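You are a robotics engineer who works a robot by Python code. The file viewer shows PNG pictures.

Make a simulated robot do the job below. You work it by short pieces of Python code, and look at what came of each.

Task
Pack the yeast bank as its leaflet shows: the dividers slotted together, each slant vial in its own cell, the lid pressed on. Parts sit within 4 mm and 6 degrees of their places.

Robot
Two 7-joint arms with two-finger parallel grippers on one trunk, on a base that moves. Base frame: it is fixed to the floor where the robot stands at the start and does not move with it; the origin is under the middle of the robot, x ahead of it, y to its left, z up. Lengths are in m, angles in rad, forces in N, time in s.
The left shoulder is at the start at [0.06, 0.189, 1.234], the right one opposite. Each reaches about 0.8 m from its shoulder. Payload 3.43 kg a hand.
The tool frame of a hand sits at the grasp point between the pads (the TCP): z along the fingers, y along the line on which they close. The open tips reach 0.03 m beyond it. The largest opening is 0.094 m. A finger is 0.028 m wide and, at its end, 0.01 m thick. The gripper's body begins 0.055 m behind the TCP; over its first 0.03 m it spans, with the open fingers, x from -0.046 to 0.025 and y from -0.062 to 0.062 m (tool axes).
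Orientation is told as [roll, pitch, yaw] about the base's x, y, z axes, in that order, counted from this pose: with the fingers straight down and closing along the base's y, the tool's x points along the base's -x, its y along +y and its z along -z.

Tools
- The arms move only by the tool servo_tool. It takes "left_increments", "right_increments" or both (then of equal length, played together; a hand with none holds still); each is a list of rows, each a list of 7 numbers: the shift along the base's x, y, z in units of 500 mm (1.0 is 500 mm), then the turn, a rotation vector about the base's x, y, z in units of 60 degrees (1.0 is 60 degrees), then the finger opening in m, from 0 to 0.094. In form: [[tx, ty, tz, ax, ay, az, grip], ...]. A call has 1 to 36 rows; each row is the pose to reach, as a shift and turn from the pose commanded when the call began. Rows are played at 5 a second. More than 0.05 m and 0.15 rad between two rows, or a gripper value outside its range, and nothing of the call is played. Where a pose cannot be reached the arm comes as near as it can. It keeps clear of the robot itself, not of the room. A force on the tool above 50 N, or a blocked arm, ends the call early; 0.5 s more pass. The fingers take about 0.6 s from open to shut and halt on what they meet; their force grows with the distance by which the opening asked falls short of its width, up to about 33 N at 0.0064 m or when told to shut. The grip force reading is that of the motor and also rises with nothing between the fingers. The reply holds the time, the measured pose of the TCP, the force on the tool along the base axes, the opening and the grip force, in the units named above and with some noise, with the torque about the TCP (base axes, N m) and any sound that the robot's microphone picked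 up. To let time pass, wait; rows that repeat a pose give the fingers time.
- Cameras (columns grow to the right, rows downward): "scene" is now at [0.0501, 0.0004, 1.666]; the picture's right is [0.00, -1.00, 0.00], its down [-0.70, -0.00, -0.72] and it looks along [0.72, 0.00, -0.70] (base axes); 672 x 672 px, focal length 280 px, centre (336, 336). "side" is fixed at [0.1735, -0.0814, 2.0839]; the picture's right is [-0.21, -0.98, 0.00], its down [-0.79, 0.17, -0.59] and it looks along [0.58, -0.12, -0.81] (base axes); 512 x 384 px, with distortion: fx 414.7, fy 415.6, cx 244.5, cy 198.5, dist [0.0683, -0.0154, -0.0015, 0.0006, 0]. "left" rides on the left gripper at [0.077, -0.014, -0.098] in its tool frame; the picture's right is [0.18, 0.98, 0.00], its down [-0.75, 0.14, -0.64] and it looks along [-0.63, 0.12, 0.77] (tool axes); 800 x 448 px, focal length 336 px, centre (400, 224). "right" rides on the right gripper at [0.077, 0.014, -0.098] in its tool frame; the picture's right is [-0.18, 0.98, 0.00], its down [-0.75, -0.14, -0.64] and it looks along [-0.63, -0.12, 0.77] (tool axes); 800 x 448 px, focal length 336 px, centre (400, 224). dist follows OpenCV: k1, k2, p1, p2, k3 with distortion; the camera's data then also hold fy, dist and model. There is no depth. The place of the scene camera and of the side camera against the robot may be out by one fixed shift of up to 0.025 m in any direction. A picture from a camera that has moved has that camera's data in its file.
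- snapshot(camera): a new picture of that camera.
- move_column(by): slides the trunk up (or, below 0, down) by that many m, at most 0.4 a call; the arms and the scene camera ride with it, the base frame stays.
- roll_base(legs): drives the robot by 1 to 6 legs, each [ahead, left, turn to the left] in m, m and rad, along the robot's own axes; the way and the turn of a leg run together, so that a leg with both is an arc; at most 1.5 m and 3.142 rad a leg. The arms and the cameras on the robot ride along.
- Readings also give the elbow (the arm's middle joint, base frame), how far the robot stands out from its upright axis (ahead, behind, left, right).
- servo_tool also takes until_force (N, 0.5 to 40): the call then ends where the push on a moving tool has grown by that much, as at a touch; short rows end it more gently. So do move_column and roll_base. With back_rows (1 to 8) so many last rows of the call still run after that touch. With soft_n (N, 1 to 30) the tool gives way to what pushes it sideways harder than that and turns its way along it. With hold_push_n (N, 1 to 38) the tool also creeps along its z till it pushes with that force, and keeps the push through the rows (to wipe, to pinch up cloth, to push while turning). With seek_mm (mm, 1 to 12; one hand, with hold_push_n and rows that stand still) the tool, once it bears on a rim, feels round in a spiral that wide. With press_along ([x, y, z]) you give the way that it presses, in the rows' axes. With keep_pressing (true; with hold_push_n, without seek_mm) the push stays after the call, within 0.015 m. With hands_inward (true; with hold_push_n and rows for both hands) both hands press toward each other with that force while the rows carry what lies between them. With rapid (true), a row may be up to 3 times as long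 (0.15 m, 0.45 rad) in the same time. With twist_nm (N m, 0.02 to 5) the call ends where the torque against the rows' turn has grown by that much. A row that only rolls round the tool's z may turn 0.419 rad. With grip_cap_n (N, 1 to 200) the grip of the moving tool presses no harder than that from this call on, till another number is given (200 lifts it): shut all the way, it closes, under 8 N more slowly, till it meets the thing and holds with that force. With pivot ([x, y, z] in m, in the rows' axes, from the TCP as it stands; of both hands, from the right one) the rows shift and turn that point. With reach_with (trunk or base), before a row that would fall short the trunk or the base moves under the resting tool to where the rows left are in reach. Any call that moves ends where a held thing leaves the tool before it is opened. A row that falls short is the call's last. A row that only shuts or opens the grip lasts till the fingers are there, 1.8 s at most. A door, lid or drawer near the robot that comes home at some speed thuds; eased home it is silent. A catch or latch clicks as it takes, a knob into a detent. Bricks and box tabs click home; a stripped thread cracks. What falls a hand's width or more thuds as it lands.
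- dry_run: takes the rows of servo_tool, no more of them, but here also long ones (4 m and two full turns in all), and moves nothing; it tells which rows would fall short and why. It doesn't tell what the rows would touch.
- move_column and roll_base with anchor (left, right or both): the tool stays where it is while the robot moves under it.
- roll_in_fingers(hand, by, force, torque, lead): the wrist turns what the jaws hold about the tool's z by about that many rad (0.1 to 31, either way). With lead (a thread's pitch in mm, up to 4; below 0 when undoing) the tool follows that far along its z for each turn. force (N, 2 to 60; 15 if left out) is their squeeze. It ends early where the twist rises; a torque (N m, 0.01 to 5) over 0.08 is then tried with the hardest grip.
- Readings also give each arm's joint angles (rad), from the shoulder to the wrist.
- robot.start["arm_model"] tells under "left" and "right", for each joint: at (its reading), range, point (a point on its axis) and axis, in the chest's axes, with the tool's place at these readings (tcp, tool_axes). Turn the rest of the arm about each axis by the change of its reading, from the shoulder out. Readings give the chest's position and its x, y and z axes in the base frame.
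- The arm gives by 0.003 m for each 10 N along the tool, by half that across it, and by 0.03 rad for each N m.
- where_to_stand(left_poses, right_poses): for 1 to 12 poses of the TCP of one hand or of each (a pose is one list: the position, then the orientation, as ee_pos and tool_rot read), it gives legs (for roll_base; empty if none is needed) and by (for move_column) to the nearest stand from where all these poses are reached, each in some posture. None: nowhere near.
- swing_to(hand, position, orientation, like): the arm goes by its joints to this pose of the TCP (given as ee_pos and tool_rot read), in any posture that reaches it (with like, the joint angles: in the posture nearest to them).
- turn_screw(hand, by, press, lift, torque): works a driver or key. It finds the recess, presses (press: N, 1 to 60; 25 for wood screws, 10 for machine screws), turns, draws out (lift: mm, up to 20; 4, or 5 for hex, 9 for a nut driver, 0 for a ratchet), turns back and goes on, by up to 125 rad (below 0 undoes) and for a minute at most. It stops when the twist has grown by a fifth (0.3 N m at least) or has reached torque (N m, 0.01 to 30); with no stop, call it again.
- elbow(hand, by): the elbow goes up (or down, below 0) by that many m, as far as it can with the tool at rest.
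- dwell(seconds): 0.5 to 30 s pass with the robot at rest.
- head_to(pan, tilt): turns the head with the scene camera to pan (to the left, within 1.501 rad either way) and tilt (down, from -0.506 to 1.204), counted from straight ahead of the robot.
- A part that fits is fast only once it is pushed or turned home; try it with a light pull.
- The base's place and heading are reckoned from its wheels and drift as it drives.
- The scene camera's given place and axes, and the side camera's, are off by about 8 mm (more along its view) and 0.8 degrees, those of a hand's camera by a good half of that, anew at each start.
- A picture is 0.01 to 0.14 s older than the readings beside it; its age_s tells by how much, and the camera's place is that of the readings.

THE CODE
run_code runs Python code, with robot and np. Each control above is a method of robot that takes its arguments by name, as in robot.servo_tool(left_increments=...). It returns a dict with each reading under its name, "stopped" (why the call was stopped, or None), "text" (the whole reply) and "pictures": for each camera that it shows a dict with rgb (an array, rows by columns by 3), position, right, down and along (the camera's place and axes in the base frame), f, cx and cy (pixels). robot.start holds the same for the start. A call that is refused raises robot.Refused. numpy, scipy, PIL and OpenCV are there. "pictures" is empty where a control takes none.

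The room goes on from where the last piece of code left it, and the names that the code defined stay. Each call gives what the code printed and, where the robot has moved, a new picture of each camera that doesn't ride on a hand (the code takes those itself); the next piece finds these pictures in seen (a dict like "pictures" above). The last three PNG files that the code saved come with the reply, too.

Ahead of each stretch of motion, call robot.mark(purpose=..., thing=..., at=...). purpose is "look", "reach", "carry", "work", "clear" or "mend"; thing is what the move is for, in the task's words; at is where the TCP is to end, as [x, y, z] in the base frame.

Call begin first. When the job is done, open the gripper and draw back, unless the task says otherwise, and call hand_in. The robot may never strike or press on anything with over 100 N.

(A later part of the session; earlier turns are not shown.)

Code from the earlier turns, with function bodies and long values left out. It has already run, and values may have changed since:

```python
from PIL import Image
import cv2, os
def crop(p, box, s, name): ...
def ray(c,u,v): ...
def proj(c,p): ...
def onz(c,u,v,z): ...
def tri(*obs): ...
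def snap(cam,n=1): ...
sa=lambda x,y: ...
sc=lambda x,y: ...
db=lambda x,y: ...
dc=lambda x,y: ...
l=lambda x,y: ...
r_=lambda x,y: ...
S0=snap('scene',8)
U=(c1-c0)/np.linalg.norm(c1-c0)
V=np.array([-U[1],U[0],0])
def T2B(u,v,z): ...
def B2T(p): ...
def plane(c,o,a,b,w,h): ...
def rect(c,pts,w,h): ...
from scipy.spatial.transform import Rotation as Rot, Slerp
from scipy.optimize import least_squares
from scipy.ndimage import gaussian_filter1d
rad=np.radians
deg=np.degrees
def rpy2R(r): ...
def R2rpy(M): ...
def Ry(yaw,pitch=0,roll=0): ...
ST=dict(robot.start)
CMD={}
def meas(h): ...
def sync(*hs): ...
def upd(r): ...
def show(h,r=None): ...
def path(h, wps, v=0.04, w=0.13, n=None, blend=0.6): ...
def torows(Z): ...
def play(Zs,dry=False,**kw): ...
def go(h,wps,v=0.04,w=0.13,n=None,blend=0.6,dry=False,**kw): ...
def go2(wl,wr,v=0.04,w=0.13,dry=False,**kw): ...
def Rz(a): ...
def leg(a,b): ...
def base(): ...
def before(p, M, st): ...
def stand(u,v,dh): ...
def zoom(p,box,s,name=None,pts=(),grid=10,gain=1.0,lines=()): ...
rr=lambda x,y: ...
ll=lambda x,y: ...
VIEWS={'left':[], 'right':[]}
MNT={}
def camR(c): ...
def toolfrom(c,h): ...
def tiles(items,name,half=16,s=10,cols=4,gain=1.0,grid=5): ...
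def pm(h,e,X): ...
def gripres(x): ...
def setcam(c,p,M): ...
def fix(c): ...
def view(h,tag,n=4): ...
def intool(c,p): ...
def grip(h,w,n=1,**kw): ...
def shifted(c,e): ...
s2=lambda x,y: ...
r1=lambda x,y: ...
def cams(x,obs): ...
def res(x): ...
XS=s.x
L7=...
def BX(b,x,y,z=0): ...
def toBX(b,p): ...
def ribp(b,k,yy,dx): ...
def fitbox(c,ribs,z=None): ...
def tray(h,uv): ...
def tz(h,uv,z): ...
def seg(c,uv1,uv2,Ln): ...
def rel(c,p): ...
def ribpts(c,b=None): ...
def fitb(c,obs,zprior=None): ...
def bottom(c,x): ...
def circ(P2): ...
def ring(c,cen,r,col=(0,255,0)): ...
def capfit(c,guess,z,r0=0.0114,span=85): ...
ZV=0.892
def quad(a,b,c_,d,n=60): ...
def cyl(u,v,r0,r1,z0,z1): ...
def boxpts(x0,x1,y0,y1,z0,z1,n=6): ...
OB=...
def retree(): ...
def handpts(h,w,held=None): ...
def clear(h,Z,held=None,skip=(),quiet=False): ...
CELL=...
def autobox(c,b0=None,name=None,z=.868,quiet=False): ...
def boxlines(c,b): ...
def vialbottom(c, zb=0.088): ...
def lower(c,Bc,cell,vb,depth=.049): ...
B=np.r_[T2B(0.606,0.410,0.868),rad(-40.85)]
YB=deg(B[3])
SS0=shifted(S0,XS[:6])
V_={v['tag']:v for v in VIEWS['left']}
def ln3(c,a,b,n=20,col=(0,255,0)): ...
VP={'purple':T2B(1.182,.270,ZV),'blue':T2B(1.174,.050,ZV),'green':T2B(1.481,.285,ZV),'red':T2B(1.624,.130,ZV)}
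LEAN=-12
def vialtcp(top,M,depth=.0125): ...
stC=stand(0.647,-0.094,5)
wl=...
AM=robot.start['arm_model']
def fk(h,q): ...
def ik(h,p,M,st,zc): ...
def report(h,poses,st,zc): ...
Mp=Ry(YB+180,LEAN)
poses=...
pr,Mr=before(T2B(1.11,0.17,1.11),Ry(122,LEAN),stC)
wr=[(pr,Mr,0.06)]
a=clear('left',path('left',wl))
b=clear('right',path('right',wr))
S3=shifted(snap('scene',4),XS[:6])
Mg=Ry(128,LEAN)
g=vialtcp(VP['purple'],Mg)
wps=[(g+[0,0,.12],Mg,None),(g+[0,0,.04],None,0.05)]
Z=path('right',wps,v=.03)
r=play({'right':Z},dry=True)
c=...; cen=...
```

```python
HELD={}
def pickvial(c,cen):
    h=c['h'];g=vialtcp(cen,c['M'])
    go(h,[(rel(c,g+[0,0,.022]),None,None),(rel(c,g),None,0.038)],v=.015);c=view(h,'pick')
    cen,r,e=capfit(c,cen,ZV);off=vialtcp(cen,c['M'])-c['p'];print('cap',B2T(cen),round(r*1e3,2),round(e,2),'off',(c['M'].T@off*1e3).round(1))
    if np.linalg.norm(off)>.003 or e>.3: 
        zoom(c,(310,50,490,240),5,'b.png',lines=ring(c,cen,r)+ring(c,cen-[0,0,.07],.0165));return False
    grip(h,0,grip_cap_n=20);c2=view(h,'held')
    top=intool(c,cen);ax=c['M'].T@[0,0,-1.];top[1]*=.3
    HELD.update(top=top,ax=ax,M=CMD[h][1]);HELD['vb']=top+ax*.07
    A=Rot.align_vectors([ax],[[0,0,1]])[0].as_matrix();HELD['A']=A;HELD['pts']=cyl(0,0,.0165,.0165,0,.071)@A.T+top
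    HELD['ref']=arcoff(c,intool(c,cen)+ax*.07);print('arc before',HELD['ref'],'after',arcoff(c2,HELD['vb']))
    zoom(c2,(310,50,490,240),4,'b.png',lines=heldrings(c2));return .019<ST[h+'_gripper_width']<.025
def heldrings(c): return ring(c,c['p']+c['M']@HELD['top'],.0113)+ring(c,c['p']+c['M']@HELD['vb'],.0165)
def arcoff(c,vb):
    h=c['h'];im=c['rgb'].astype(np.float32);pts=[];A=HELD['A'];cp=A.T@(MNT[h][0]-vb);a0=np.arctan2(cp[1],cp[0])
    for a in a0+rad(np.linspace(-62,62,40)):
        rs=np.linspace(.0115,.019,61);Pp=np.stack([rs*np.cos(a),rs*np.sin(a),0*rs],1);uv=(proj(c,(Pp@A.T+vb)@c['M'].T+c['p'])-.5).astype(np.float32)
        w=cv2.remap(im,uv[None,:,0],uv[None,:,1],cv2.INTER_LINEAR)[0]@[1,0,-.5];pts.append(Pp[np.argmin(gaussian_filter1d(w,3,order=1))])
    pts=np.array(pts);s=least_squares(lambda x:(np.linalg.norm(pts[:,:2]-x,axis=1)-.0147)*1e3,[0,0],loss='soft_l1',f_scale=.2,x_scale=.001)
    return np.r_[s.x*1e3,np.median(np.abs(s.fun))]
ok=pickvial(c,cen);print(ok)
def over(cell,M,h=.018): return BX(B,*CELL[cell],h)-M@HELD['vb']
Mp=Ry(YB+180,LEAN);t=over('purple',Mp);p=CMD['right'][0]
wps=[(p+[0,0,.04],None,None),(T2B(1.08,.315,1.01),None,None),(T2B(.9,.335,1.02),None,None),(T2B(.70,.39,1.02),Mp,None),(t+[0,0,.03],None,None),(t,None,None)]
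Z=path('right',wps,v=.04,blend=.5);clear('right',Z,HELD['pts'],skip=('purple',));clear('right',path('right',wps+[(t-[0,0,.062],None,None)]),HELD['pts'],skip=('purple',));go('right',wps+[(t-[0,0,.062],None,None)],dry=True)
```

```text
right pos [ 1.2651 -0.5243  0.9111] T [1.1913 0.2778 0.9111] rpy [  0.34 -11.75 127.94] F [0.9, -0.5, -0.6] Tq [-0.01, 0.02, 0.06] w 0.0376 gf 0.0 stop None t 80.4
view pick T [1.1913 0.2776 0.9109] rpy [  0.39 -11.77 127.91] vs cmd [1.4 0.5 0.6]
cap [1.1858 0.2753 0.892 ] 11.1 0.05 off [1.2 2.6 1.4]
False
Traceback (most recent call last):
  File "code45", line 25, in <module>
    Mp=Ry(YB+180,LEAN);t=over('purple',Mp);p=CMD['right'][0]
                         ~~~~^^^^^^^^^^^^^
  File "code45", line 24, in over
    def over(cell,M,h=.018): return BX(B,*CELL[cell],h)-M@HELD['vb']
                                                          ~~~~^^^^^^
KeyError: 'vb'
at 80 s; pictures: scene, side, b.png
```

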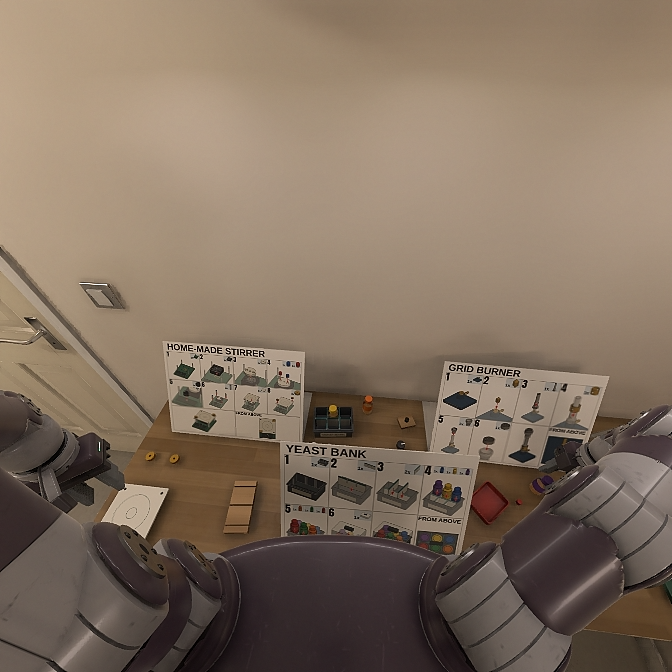

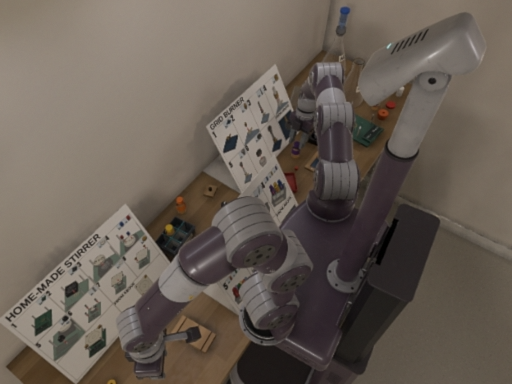

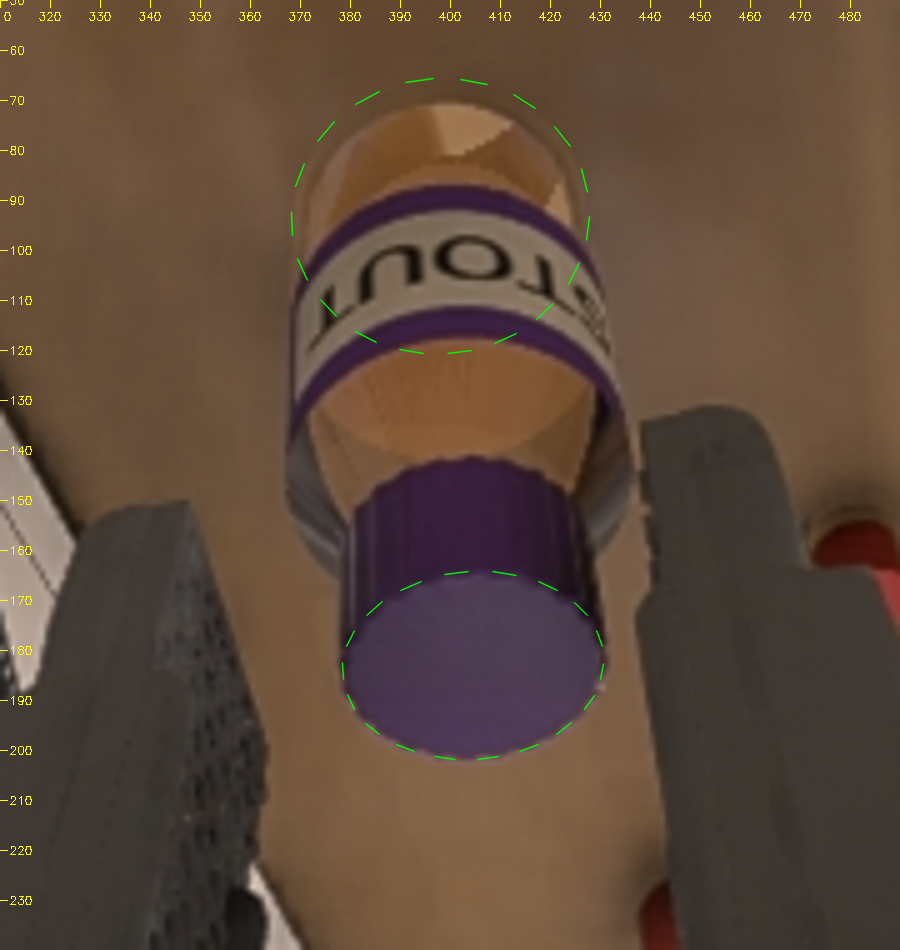

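```python
def closevial(c,cen):
    h=c['h'];off=vialtcp(cen,c['M'])-c['p']
    if abs((c['M'].T@off)[1])>.001 or np.linalg.norm(off)>.003:
        Z=np.zeros((3,7));Z[:,:3]=off*.75;Z[:,6]=[.034,.03,0];play({h:Z},grip_cap_n=20)
        if ST[h+'_finger_force']<12: grip(h,0)
    else: grip(h,0,grip_cap_n=20)
    c2=view(h,'held')
    ax=c2['M'].T@[0,0,-1.];A=Rot.align_vectors([ax],[[0,0,1]])[0].as_matrix();HELD['A']=A
    HELD['ref']=arcoff(c,intool(c,cen-[0,0,.07]))
    cen2,r,e=capfit(c2,cen,ZV,span=50);top=intool(c2,cen2);print('top in tool',top*1e3,r,e)
    HELD.update(top=top,ax=ax,M=CMD[h][1]);HELD['vb']=top+ax*.07;HELD['pts']=cyl(0,0,.0165,.0165,0,.071)@A.T+top
    print('arc before',HELD['ref'],'after',arcoff(c2,HELD['vb']))
    zoom(c2,(310,50,490,240),4,'b.png',lines=heldrings(c2));return .019<ST[h+'_gripper_width']<.025
cen=capfit(VIEWS['right'][-1],cen,ZV)[0]
ok=closevial(VIEWS['right'][-1],cen);print(ok)
Mp=Ry(YB+180,LEAN);t=over('purple',Mp);p=CMD['right'][0]
wps=[(p+[0,0,.04],None,None),(T2B(1.08,.315,1.01),None,None),(T2B(.9,.335,1.02),None,None),(T2B(.70,.39,1.02),Mp,None),(t+[0,0,.03],None,None),(t,None,None)]
Z=path('right',wps,v=.04,blend=.5);clear('right',Z,HELD['pts'],skip=('purple',));clear('right',path('right',wps+[(t-[0,0,.062],None,None)]),HELD['pts'],skip=('purple',));r=go('right',wps+[(t-[0,0,.062],None,None)],dry=True)
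```

```text
right pos [ 1.2635 -0.5273  0.9103] T [1.1923 0.2746 0.9103] rpy [  0.23 -12.03 128.  ] F [-0.2, 0.6, -0.6] Tq [-0.02, -0.01, 0.06] w 0.0214 gf 19.4 stop None t 81.9
view held T [1.1923 0.2748 0.9106] rpy [  0.3  -12.05 128.01] vs cmd [ 1.3 -0.4  1.4]
top in tool [-6.3703 -0.3386 20.3447] 0.00999338222142929 0.07628670189695294
arc before [-0.8875 -0.1297  0.0587] after [1.4486 0.6058 0.0559]
True
clear right {'burnerleaf': (0.045, 10), 'burner': (0.041, 0.5), 'fan': (0.073, 0.5), 'yeast': (0.048, 9), 'spacers': (0.073, 15.5), 'orange': (0.071, 16), 'stirrer': (0.027, 21), 'wall': (0.059, 21)}
clear right {'burnerleaf': (0.044, 10), 'burner': (0.042, 0.5), 'fan': (0.073, 0), 'yeast': (0.048, 8), 'spacers': (0.073, 15), 'orange': (0.071, 15.5), 'wall': (0.059, 20), 'stirrer': (0.028, 20)}
dry {'right': 22} every row is in reach
at 82 s; pictures: scene, side, b.png
```

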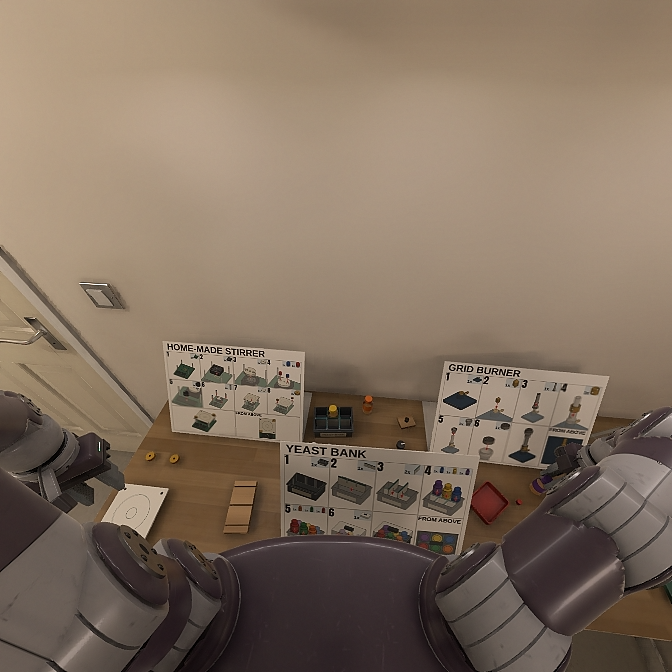

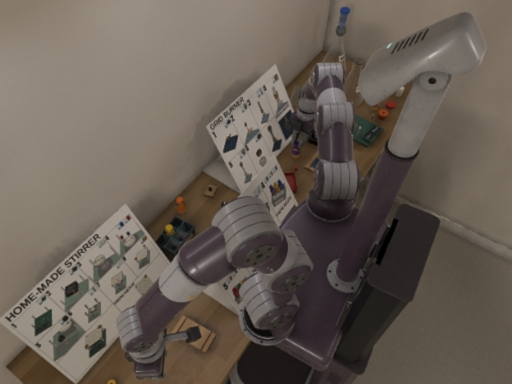

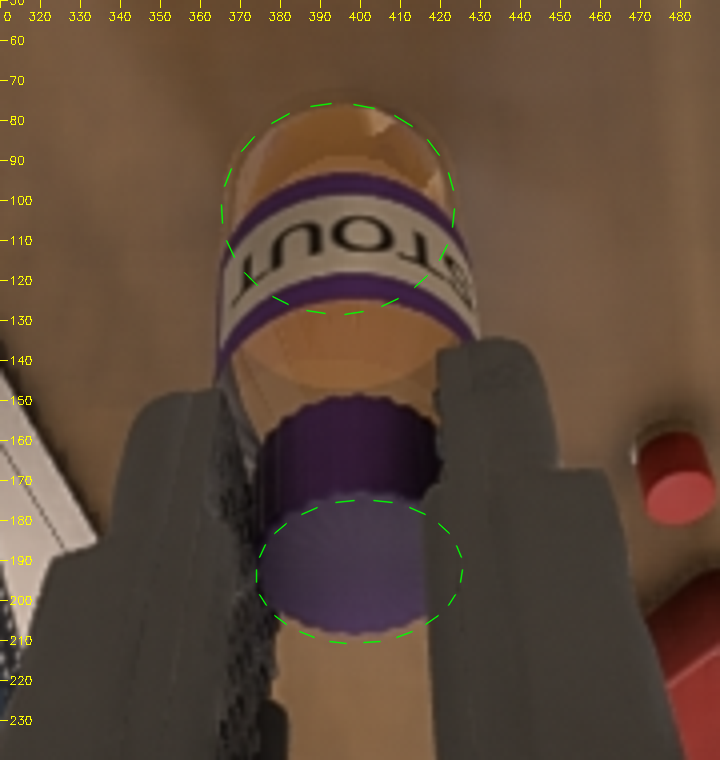

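```python
def heldbottom(c):
    vb=HELD['vb']
    for i in range(2):
        a=arcoff(c,vb);vb=vb+HELD['A']@np.r_[a[:2]/1e3,0]
    vb=vb+HELD['A']@[.0007,0,0];print('bottom in tool',(vb*1e3).round(1),'was',(HELD['vb']*1e3).round(1),'fit',round(a[2],2));return vb
HELD['vb']=heldbottom(VIEWS['right'][-1]);HELD['top']=HELD['vb']-HELD['ax']*.07
del OB['purple'];OB['inbox']=cyl(*B2T(BX(B,*CELL['yellow']))[:2],.0115,.0115,.875,.896);retree()
B[:3]+=0.003*U+0.004*V
t=over('purple',Mp,.02)
wps=[(p+[0,0,.04],None,None),(T2B(1.08,.315,1.01),None,None),(T2B(.9,.335,1.02),None,None),(T2B(.70,.39,1.025),Mp,None),(t+[0,0,.035],None,None),(t,None,None)]
Z=path('right',wps,v=.04,blend=.45);clear('right',Z,HELD['pts'])
robot.mark(purpose='carry',thing='purple slant vial',at=list(map(float,t-[0,0,.063])))
play({'right':Z});c=view('right','E4',6);Bc=autobox(c);vb=heldbottom(c)
zoom(c,(300,0,560,220),6,'a.png',gain=1.5,lines=boxlines(c,Bc)+ring(c,c['p']+c['M']@vb,.0165))
```

```text
bottom in tool [10.4 -0.1 88.4] was [ 8.2 -0.7 88.8] fit 0.08
clear right {'burnerleaf': (0.045, 10), 'burner': (0.041, 0.5), 'fan': (0.073, 0.5), 'yeast': (0.048, 8.5), 'spacers': (0.077, 15.5), 'orange': (0.074, 16), 'inbox': (0.009, 20), 'wall': (0.055, 20), 'stirrer': (0.028, 20)}
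right pos [0.9594 0.0261 0.9759] T [0.5809 0.4323 0.9759] rpy [ -0.06 -11.92 139.06] F [0.5, -0.1, -0.5] Tq [-0.01, 0.02, 0.03] w 0.0214 gf 19.6 stop None t 87.2
view E4 T [0.58   0.4325 0.9759] rpy [ -0.02 -11.9  139.01] vs cmd [ 3.9 -0.7 -0.7]
autobox [0.6048 0.411  0.868 ] -41.05 [(7, -0.0), (11, -0.0), (0, None)] rms 0.02
bottom in tool [10.5  0.  88.3] was [10.4 -0.1 88.4] fit 0.06
at 87 s; pictures: scene, side, a.png
```

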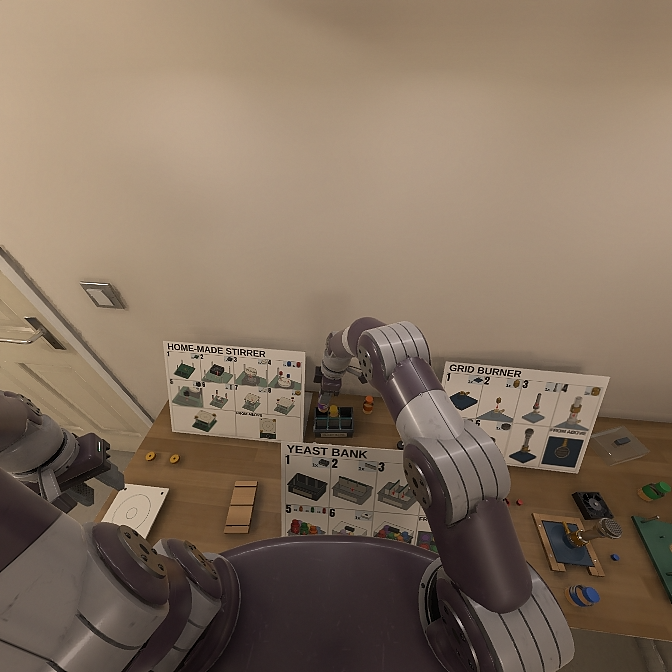

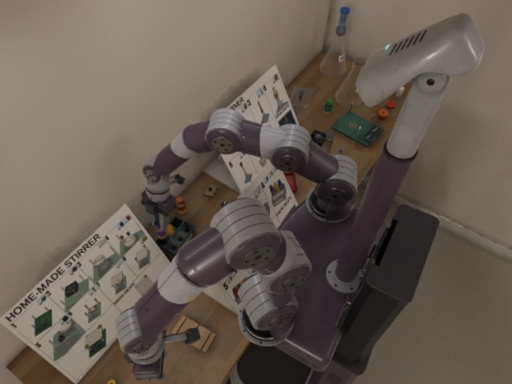

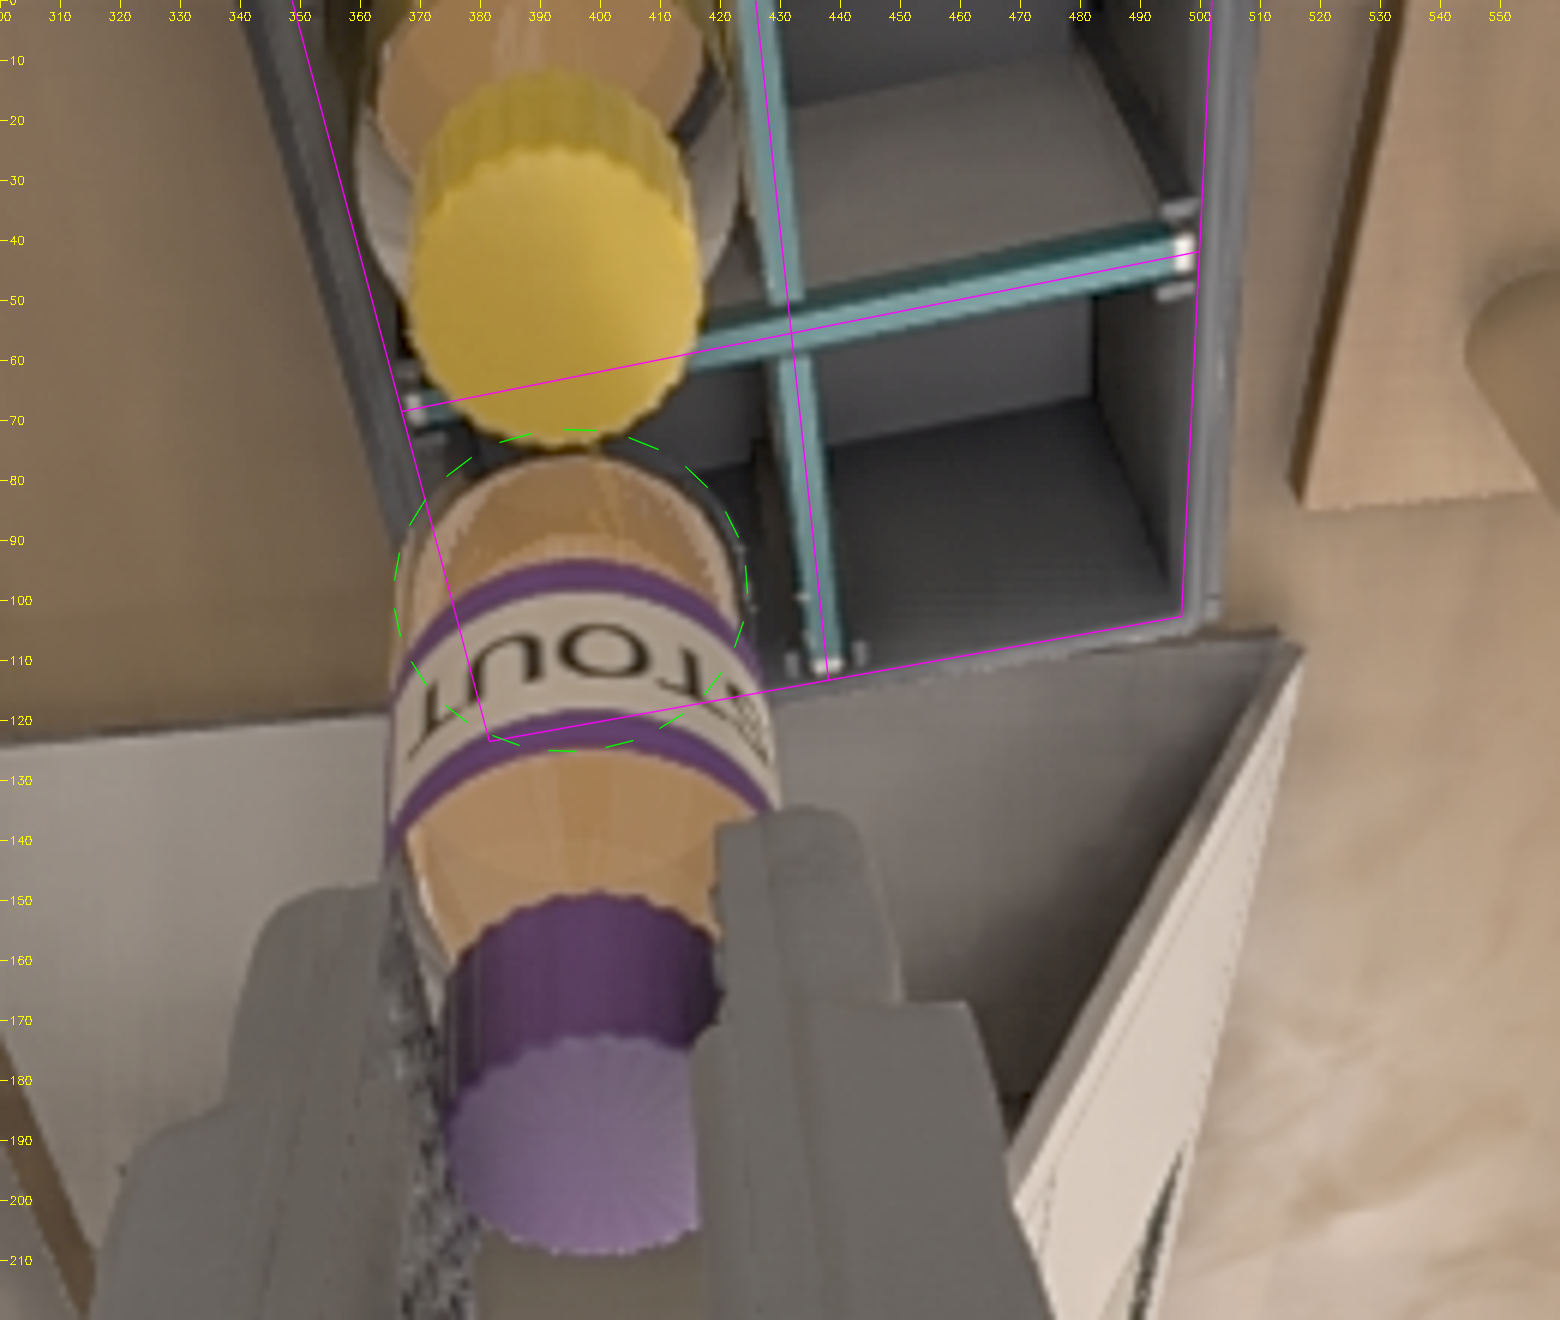

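```python
Bm=fitb(c,[((-15.5,-35.5),(496.7,34.6)),((-22.9,-35.5),(496,48.5)),((-22.9,35.5),(371.5,73.3)),((-55.1,-3.7),(443.4,108.8)),((-55.1,3.7),(432,110.7))])
def nudge(c,Bc,cell,vb,k=0.5):
    h=c['h'];d=BX(Bc,*CELL[cell],.006)-(c['p']+c['M']@vb);e=c['p']-CMD[h][0];print('shift',(Rz(-Bc[3])@d*1e3).round(1))
    go(h,[(CMD[h][0]+d+k*e*[1,1,0],None,None)],n=3);c=view(h,'near',4);return c,autobox(c,Bc),heldbottom(c)
c,Bc,vb=nudge(c,Bc,'purple',vb)
zoom(c,(300,0,560,220),4,'b.png',gain=1.5,lines=boxlines(c,Bc)+ring(c,c['p']+c['M']@vb,.0165))
d=BX(Bc,*CELL['purple'])-(c['p']+c['M']@vb);print(d)
if np.linalg.norm(d[:2])<.003:
    lower(c,Bc,'purple',vb);c=view('right','E6');Bc=autobox(c,Bc);print(toBX(Bc,c['p']+c['M']@vb)*1e3)
    zoom(c,(260,0,600,250),4,'a.png',gain=1.5,lines=boxlines(c,Bc))
```

```text
box [0.6055 0.4111 0.8683] -41.11 res 0.44
shift [ -8.1  -4.4 -13.3]
right pos [0.95   0.0295 0.9631] T [0.572  0.4278 0.9631] rpy [ -0.06 -11.92 139.06] F [0.0, 0.8, -1.2] Tq [-0.05, 0.0, 0.01] w 0.0214 gf 19.3 stop None t 88.3
view near T [0.5715 0.4283 0.9632] rpy [ -0.02 -11.86 139.06] vs cmd [ 2.1  1.  -0.1]
autobox [0.6034 0.4111 0.868 ] -40.92 [(7, -0.0), (12, 0.0), (0, None)] rms 0.02
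bottom in tool [10.5 -0.  88.3] was [10.4 -0.1 88.4] fit 0.07
[-0.0013 -0.0003 -0.0066]
shift [-0.8 -1.1 -1.6]
right pos [0.948  0.0296 0.9136] T [0.5705 0.4264 0.9136] rpy [ -0.17 -11.8  139.06] F [1.5, -0.2, -0.5] Tq [0.01, -0.05, -0.01] w 0.0214 gf 19.2 stop stopped in row 13 (right hand): the force on the tool changed by as much as was asked; the commanded pose now lies on the row's line, as far along as the tool got t 91.5
view E6 T [0.5698 0.4273 0.913 ] rpy [ -0.17 -11.75 139.02] vs cmd [ 0.1  1.2 -0.6]
autobox [0.6027 0.4112 0.868 ] -40.82 [(7, -0.02), (8, 0.0), (1, 0.14)] rms 0.05
[-38.7893  19.6926 -43.5994]
at 91 s; pictures: scene, side, b.png, a.png
```

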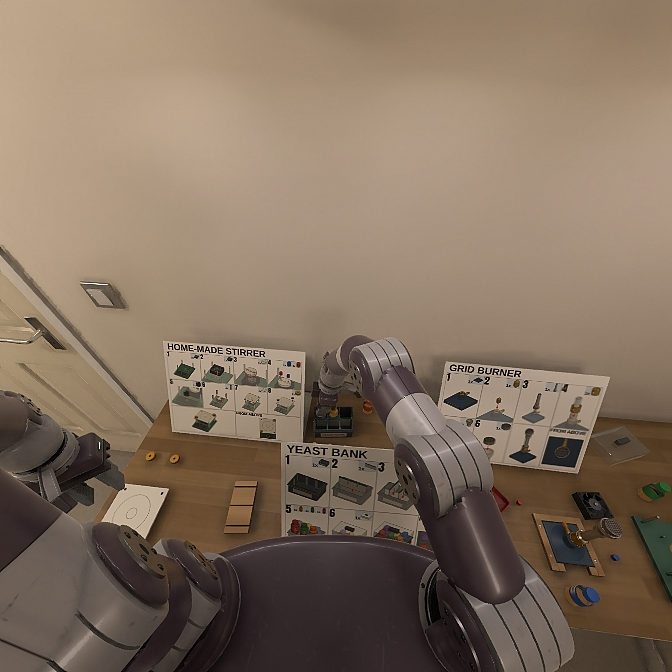

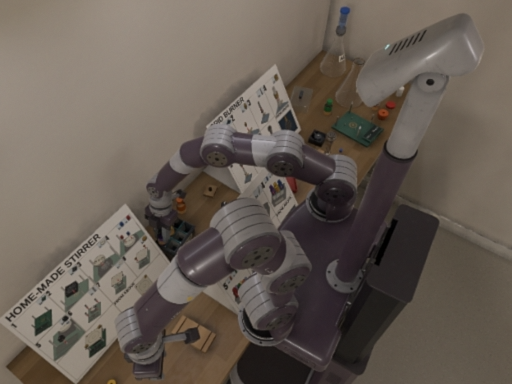

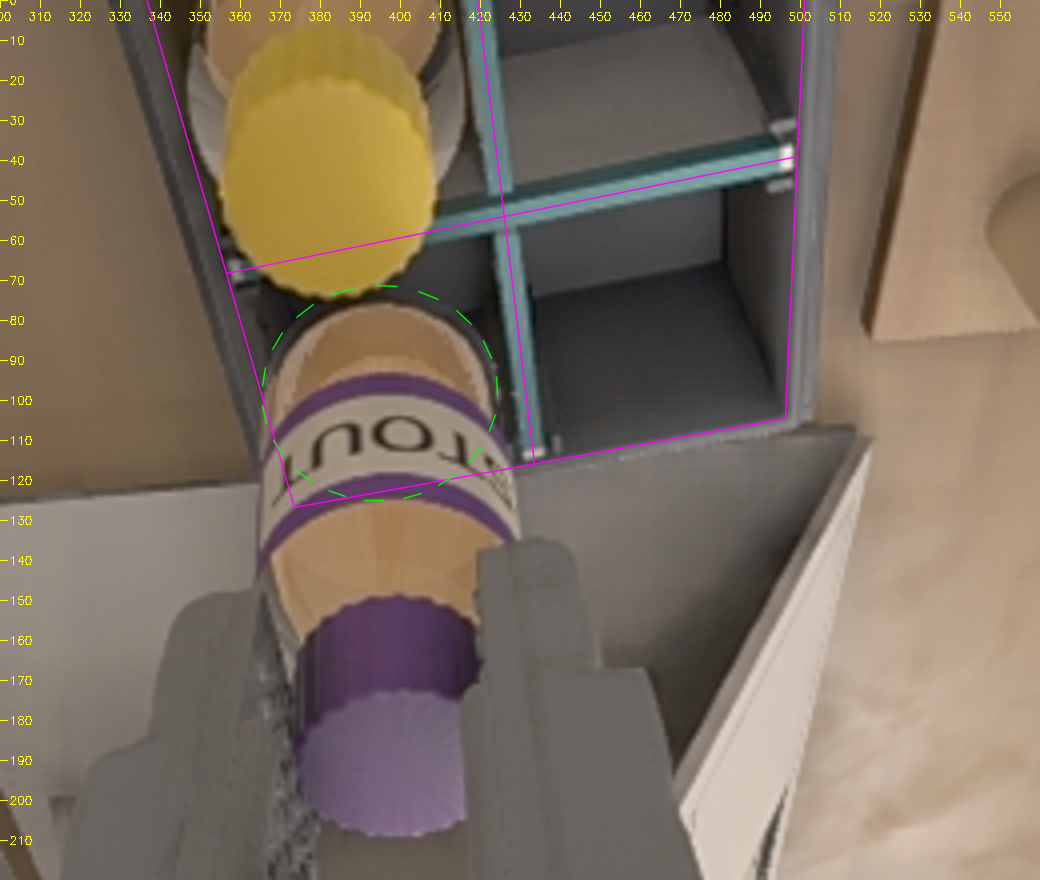

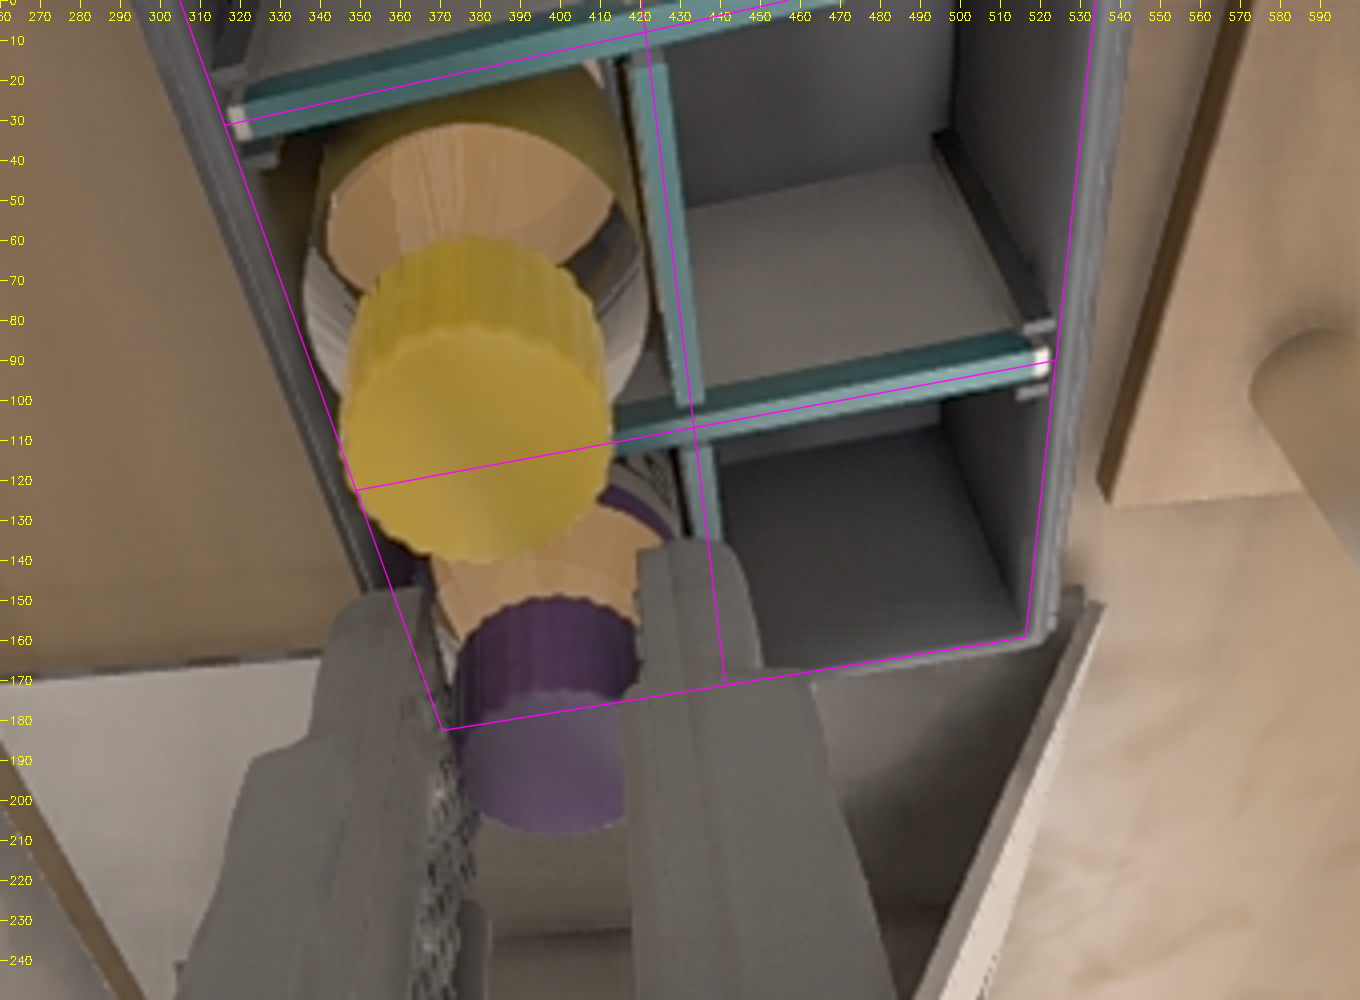

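```python
B=np.r_[T2B(0.6035,0.4111,0.868),rad(-40.9)];YB=deg(B[3]);INBOX=['yellow','purple']
def setin():
    OB['inbox']=np.vstack([cyl(*B2T(BX(B,*CELL[k]))[:2],.0115,.0115,.875,.896) for k in INBOX]);retree()
setin()
S4=shifted(snap('scene',4),XS[:6]);print(B2T(onz(S4,592,595.5,ZV)),B2T(onz(S4,663,487,ZV)))
VP['blue']=T2B(1.174,.051,ZV)
Mg=Ry(105);g=vialtcp(VP['blue'],Mg);p=CMD['right'][0]
wps=[(p+[0,0,.03],None,None),(p+[0,0,.055],None,None),(T2B(.70,.385,.99),None,0.05),(T2B(.92,.335,1.01),Ry(132,-6),None),(T2B(1.04,.29,1.04),Ry(122,-3),None),(T2B(1.12,.08,1.04),Ry(108),None),(g+[0,0,.085],Mg,None),(g+[0,0,.04],None,None)]
robot.mark(purpose='clear',thing='purple slant vial',at=list(map(float,p+[0,0,.05])))
grip('right',0.036)
Z=path('right',wps,v=.04,blend=.5);r=play({'right':Z},dry=True);clear('right',path('right',wps+[(g,None,None)]),skip=('blue','inbox'))
if clear('right',Z,skip=('blue','inbox'))>.02 and 'every row' in r['text']:
    robot.mark(purpose='reach',thing='blue slant vial',at=list(map(float,g)))
    play({'right':Z});c=view('right','F0')
    cen,rr_,e=capfit(c,VP['blue'],ZV);print(B2T(cen),rr_,e)
    zoom(c,(300,30,500,230),4,'a.png',lines=ring(c,cen,rr_)+ring(c,cen-[0,0,.07],.0165))
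```

```text
[1.1651 0.0548 0.892 ] [1.4638 0.289  0.892 ]
right pos [0.9475 0.0303 0.9136] T [0.5697 0.4265 0.9136] rpy [ -0.11 -11.8  139.  ] F [0.6, -0.1, 0.2] Tq [0.0, 0.03, -0.04] w 0.0365 gf 0.1 stop None t 92.0
dry {'right': 25} every row is in reach
clear right {'stirrer': (0.025, 0.5), 'wall': (0.059, 0), 'spacers': (0.073, 0), 'orange': (0.075, 5.5), 'yeast': (0.034, 14), 'burnerleaf': (0.046, 10.5), 'burner': (0.043, 26)}
clear right {'stirrer': (0.025, 1.5), 'wall': (0.059, 0), 'spacers': (0.073, 0), 'orange': (0.076, 5.5), 'yeast': (0.034, 14), 'burnerleaf': (0.046, 11), 'burner': (0.046, 25)}
right pos [ 1.0881 -0.6666  0.9496] T [1.1736 0.0514 0.9496] rpy [  0.17   0.   105.42] F [0.2, 0.3, 0.3] Tq [0.04, -0.02, 0.02] w 0.0494 gf 0.1 stop None t 98.1
view F0 T [1.1735 0.0515 0.9494] rpy [  0.19   0.   105.42] vs cmd [ 0.1  0.7 -0.6]
[1.1742 0.0544 0.892 ] 0.011473050910830932 0.04973650031932231
at 98 s; pictures: scene, side, a.png
```

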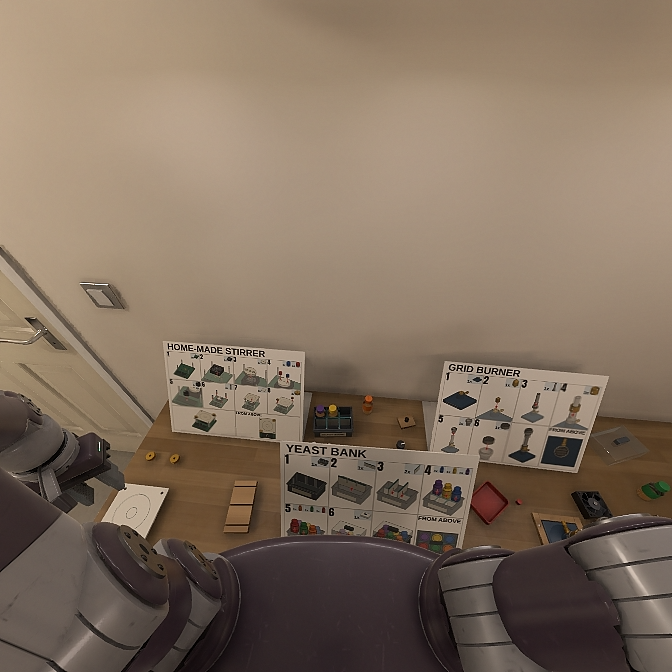

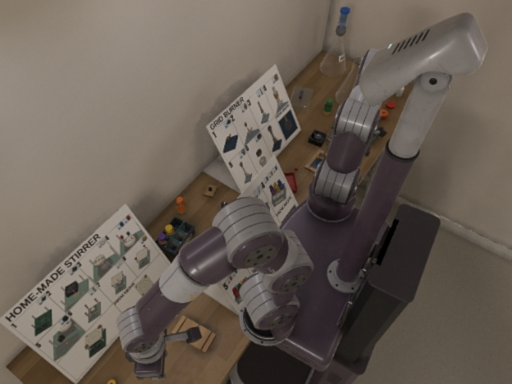

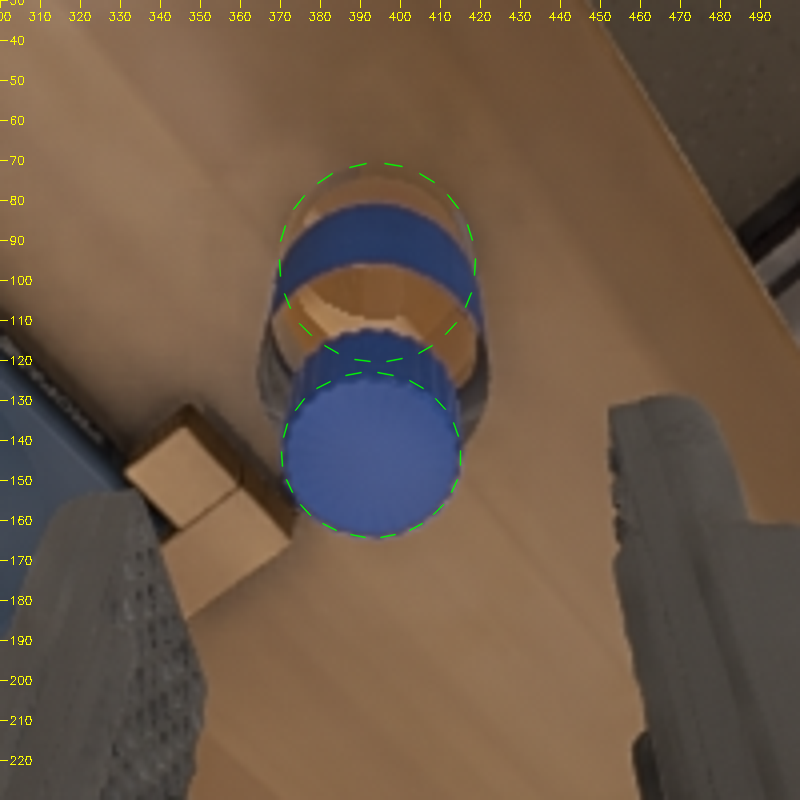

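```python
def rel2(c,p): return np.array(p)-0.6*(c['p']-CMD[c['h']][0])
def pickvial(c,cen):
    h=c['h'];g=vialtcp(cen,c['M'])
    go(h,[(rel2(c,g+[0,0,.022]),None,None),(rel2(c,g),None,0.038)],v=.015);c=view(h,'pick')
    cen,r,e=capfit(c,cen,ZV);off=vialtcp(cen,c['M'])-c['p'];print('cap',B2T(cen),round(r*1e3,2),round(e,2),'off',(c['M'].T@off*1e3).round(1))
    if np.linalg.norm(off)>.005 or e>.3: 
        zoom(c,(310,50,490,240),5,'b.png',lines=ring(c,cen,r)+ring(c,cen-[0,0,.07],.0165));return False
    ok=closevial(c,cen);c2=VIEWS[h][-1]
    HELD['vb']=heldbottom(c2);HELD['top']=HELD['vb']-HELD['ax']*.07
    zoom(c2,(310,50,490,240),4,'b.png',lines=heldrings(c2));return ok
def carry(name,wps,t,v=.04):
    OB.pop(name,None);retree();Z=path('right',wps,v=v,blend=.45);r=go('right',wps+[(t-[0,0,.06],None,None)],dry=True)
    clear('right',Z,HELD['pts'])
    if clear('right',Z,HELD['pts'],skip=('inbox',),quiet=True)<.02 or 'every row' not in r['text']: return None
    robot.mark(purpose='carry',thing=name+' slant vial',at=list(map(float,t-[0,0,.058])))
    play({'right':Z});c=view('right','over',6);Bc=autobox(c);vb=heldbottom(c)
    print('offset',(toBX(Bc,c['p']+c['M']@vb)-[*CELL[name],0])*1e3)
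    zoom(c,(270,0,540,220),5,'a.png',gain=1.5,lines=boxlines(c,Bc)+ring(c,c['p']+c['M']@vb,.0165));return c,Bc,vb
if pickvial(c,cen):
    Mp=Ry(132);t=over('blue',Mp,.014);p=CMD['right'][0]
    wps=[(p+[0,0,.04],None,None),(T2B(1.09,.09,1.0),None,None),(T2B(1.04,.30,1.03),Ry(122),None),(T2B(.9,.34,1.02),Mp,None),(t+[0,0,.04]+.04*U-.015*V,None,None),(t+[0,0,.02],None,None),(t,None,None)]
    out=carry('blue',wps,t)
```

```text
right pos [ 1.089  -0.6653  0.9101] T [1.1733 0.0529 0.9101] rpy [  0.23  -0.29 105.08] F [-0.4, -0.5, 0.1] Tq [-0.02, -0.03, 0.02] w 0.0372 gf 0.1 stop None t 99.7
view pick T [1.1731 0.0536 0.9103] rpy [  0.3   -0.32 105.07] vs cmd [-1.3  0.6 -0.1]
cap [1.1745 0.0536 0.892 ] 11.23 0.05 off [ 1.4 -0.8  0.3]
right pos [ 1.0886 -0.6651  0.9104] T [1.1729 0.0528 0.9104] rpy [  0.11   0.   105.14] F [-1.1, 1.0, 2.2] Tq [0.05, 0.06, -0.02] w 0.0221 gf 18.0 stop None t 100.7
view held T [1.1728 0.0532 0.9107] rpy [  0.13  -0.06 105.1 ] vs cmd [-1.9  0.5  0.3]
top in tool [ 0.8719 -0.0051 18.6663] 0.010729652845108944 0.06264232520144727
arc before [-0.7999 -0.1728  0.0807] after [ 0.0404 -1.1345  0.0413]
bottom in tool [ 1.7 -1.3 88.7] was [ 1.  -0.2 88.7] fit 0.06
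dry {'right': 24} every row is in reach
clear right {'burner': (0.04, 0), 'yeast': (0.038, 11.5), 'burnerleaf': (0.039, 14.5), 'orange': (0.046, 20.5), 'wall': (0.056, 23), 'inbox': (0.01, 23)}
right pos [ 0.999  -0.0161  0.9705] T [0.6388 0.4322 0.9705] rpy [  0.23  -0.06 132.24] F [-0.1, -0.1, 0.1] Tq [0.01, -0.01, -0.01] w 0.0217 gf 18.1 stop None t 106.3
view over T [0.6382 0.4329 0.9706] rpy [  0.18  -0.08 132.2 ] vs cmd [-0.1 -0.1 -0.1]
autobox [0.6038 0.4107 0.868 ] -40.83 [(5, -0.31), (7, -0.0), (7, 0.19)] rms 0.21
bottom in tool [ 1.7 -1.1 88.7] was [ 1.7 -1.3 88.7] fit 0.06
offset [-0.4568 -0.2345 13.8896]
at 106 s; pictures: scene, side, b.png, a.png
```

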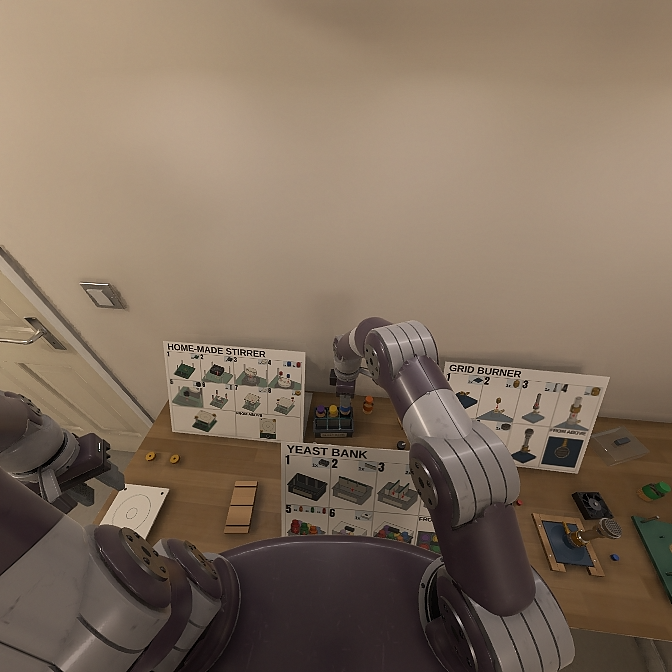

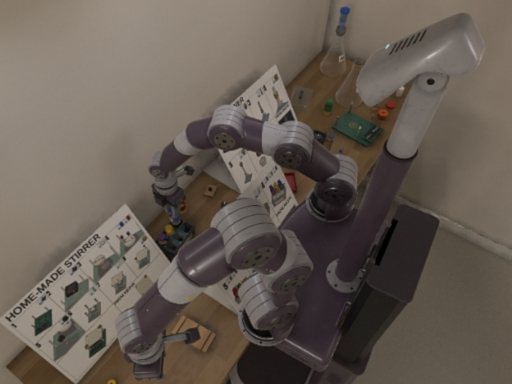

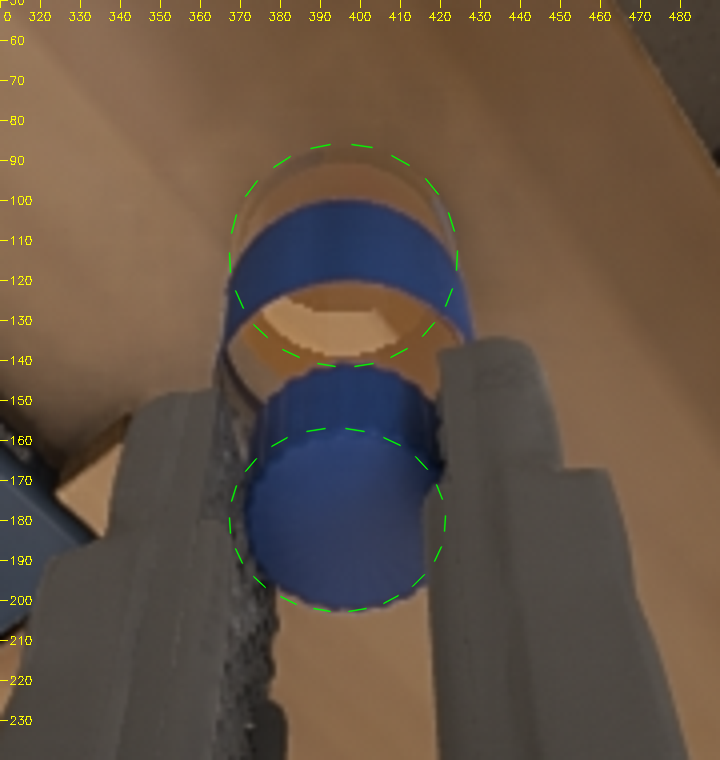

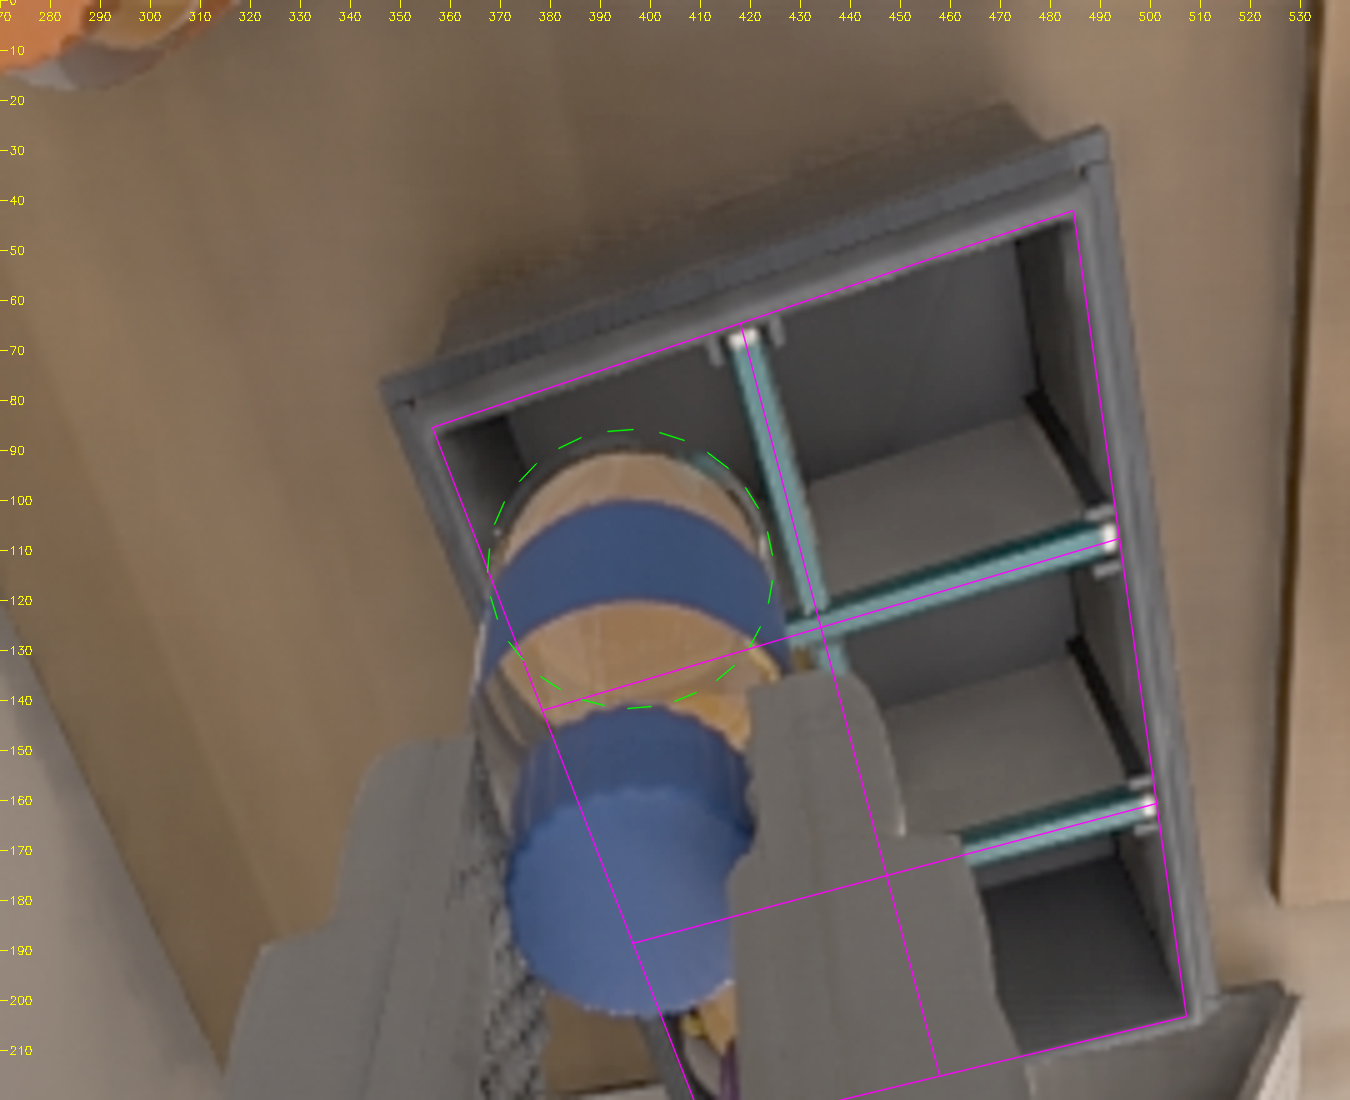

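```python
def seat(name,c,Bc,vb):
    lower(c,Bc,name,vb);c=view('right','seated');Bc=autobox(c,Bc);o=toBX(Bc,c['p']+c['M']@vb)-[*CELL[name],0];print('seat offset',o*1e3)
    zoom(c,(240,0,600,280),4,'a.png',gain=1.5,lines=boxlines(c,Bc));return o[2]<-.040
print(seat('blue',*out))
Image.fromarray(np.hstack([zoom(S0,(70,290,130,350),10),zoom(S3,(70,265,130,325),10)])).save('b.png')
print(B2T(tri((SS0,79,317.5),(S3,79.5,282))[0]))
print('table back edge',B2T(onz(L7,232,100,.822)),B2T(onz(V_['C3'],150,170,.822)))
```

```text
shift [ 0.5  0.2 -8.9]
right pos [ 0.998  -0.0151  0.9149] T [0.6374 0.4322 0.9149] rpy [  0.34  -0.06 132.24] F [0.5, 0.6, 0.4] Tq [0.03, 0.02, -0.01] w 0.0217 gf 17.8 stop stopped in row 13 (right hand): the force on the tool changed by as much as was asked; the commanded pose now lies on the row's line, as far along as the tool got t 109.5
view seated T [0.6376 0.4332 0.9145] rpy [  0.35  -0.12 132.19] vs cmd [ 0.9  0.5 -0.4]
autobox [0.6034 0.4106 0.868 ] -40.5 [(6, 0.02), (0, None), (6, -0.02)] rms 0.03
seat offset [ -0.5336  -0.3419 -42.1951]
True
[-0.123   0.5543  1.2298]
table back edge [0.5624 0.5339 0.822 ] [0.7838 0.5285 0.822 ]
at 110 s; pictures: scene, side, a.png, b.png
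```

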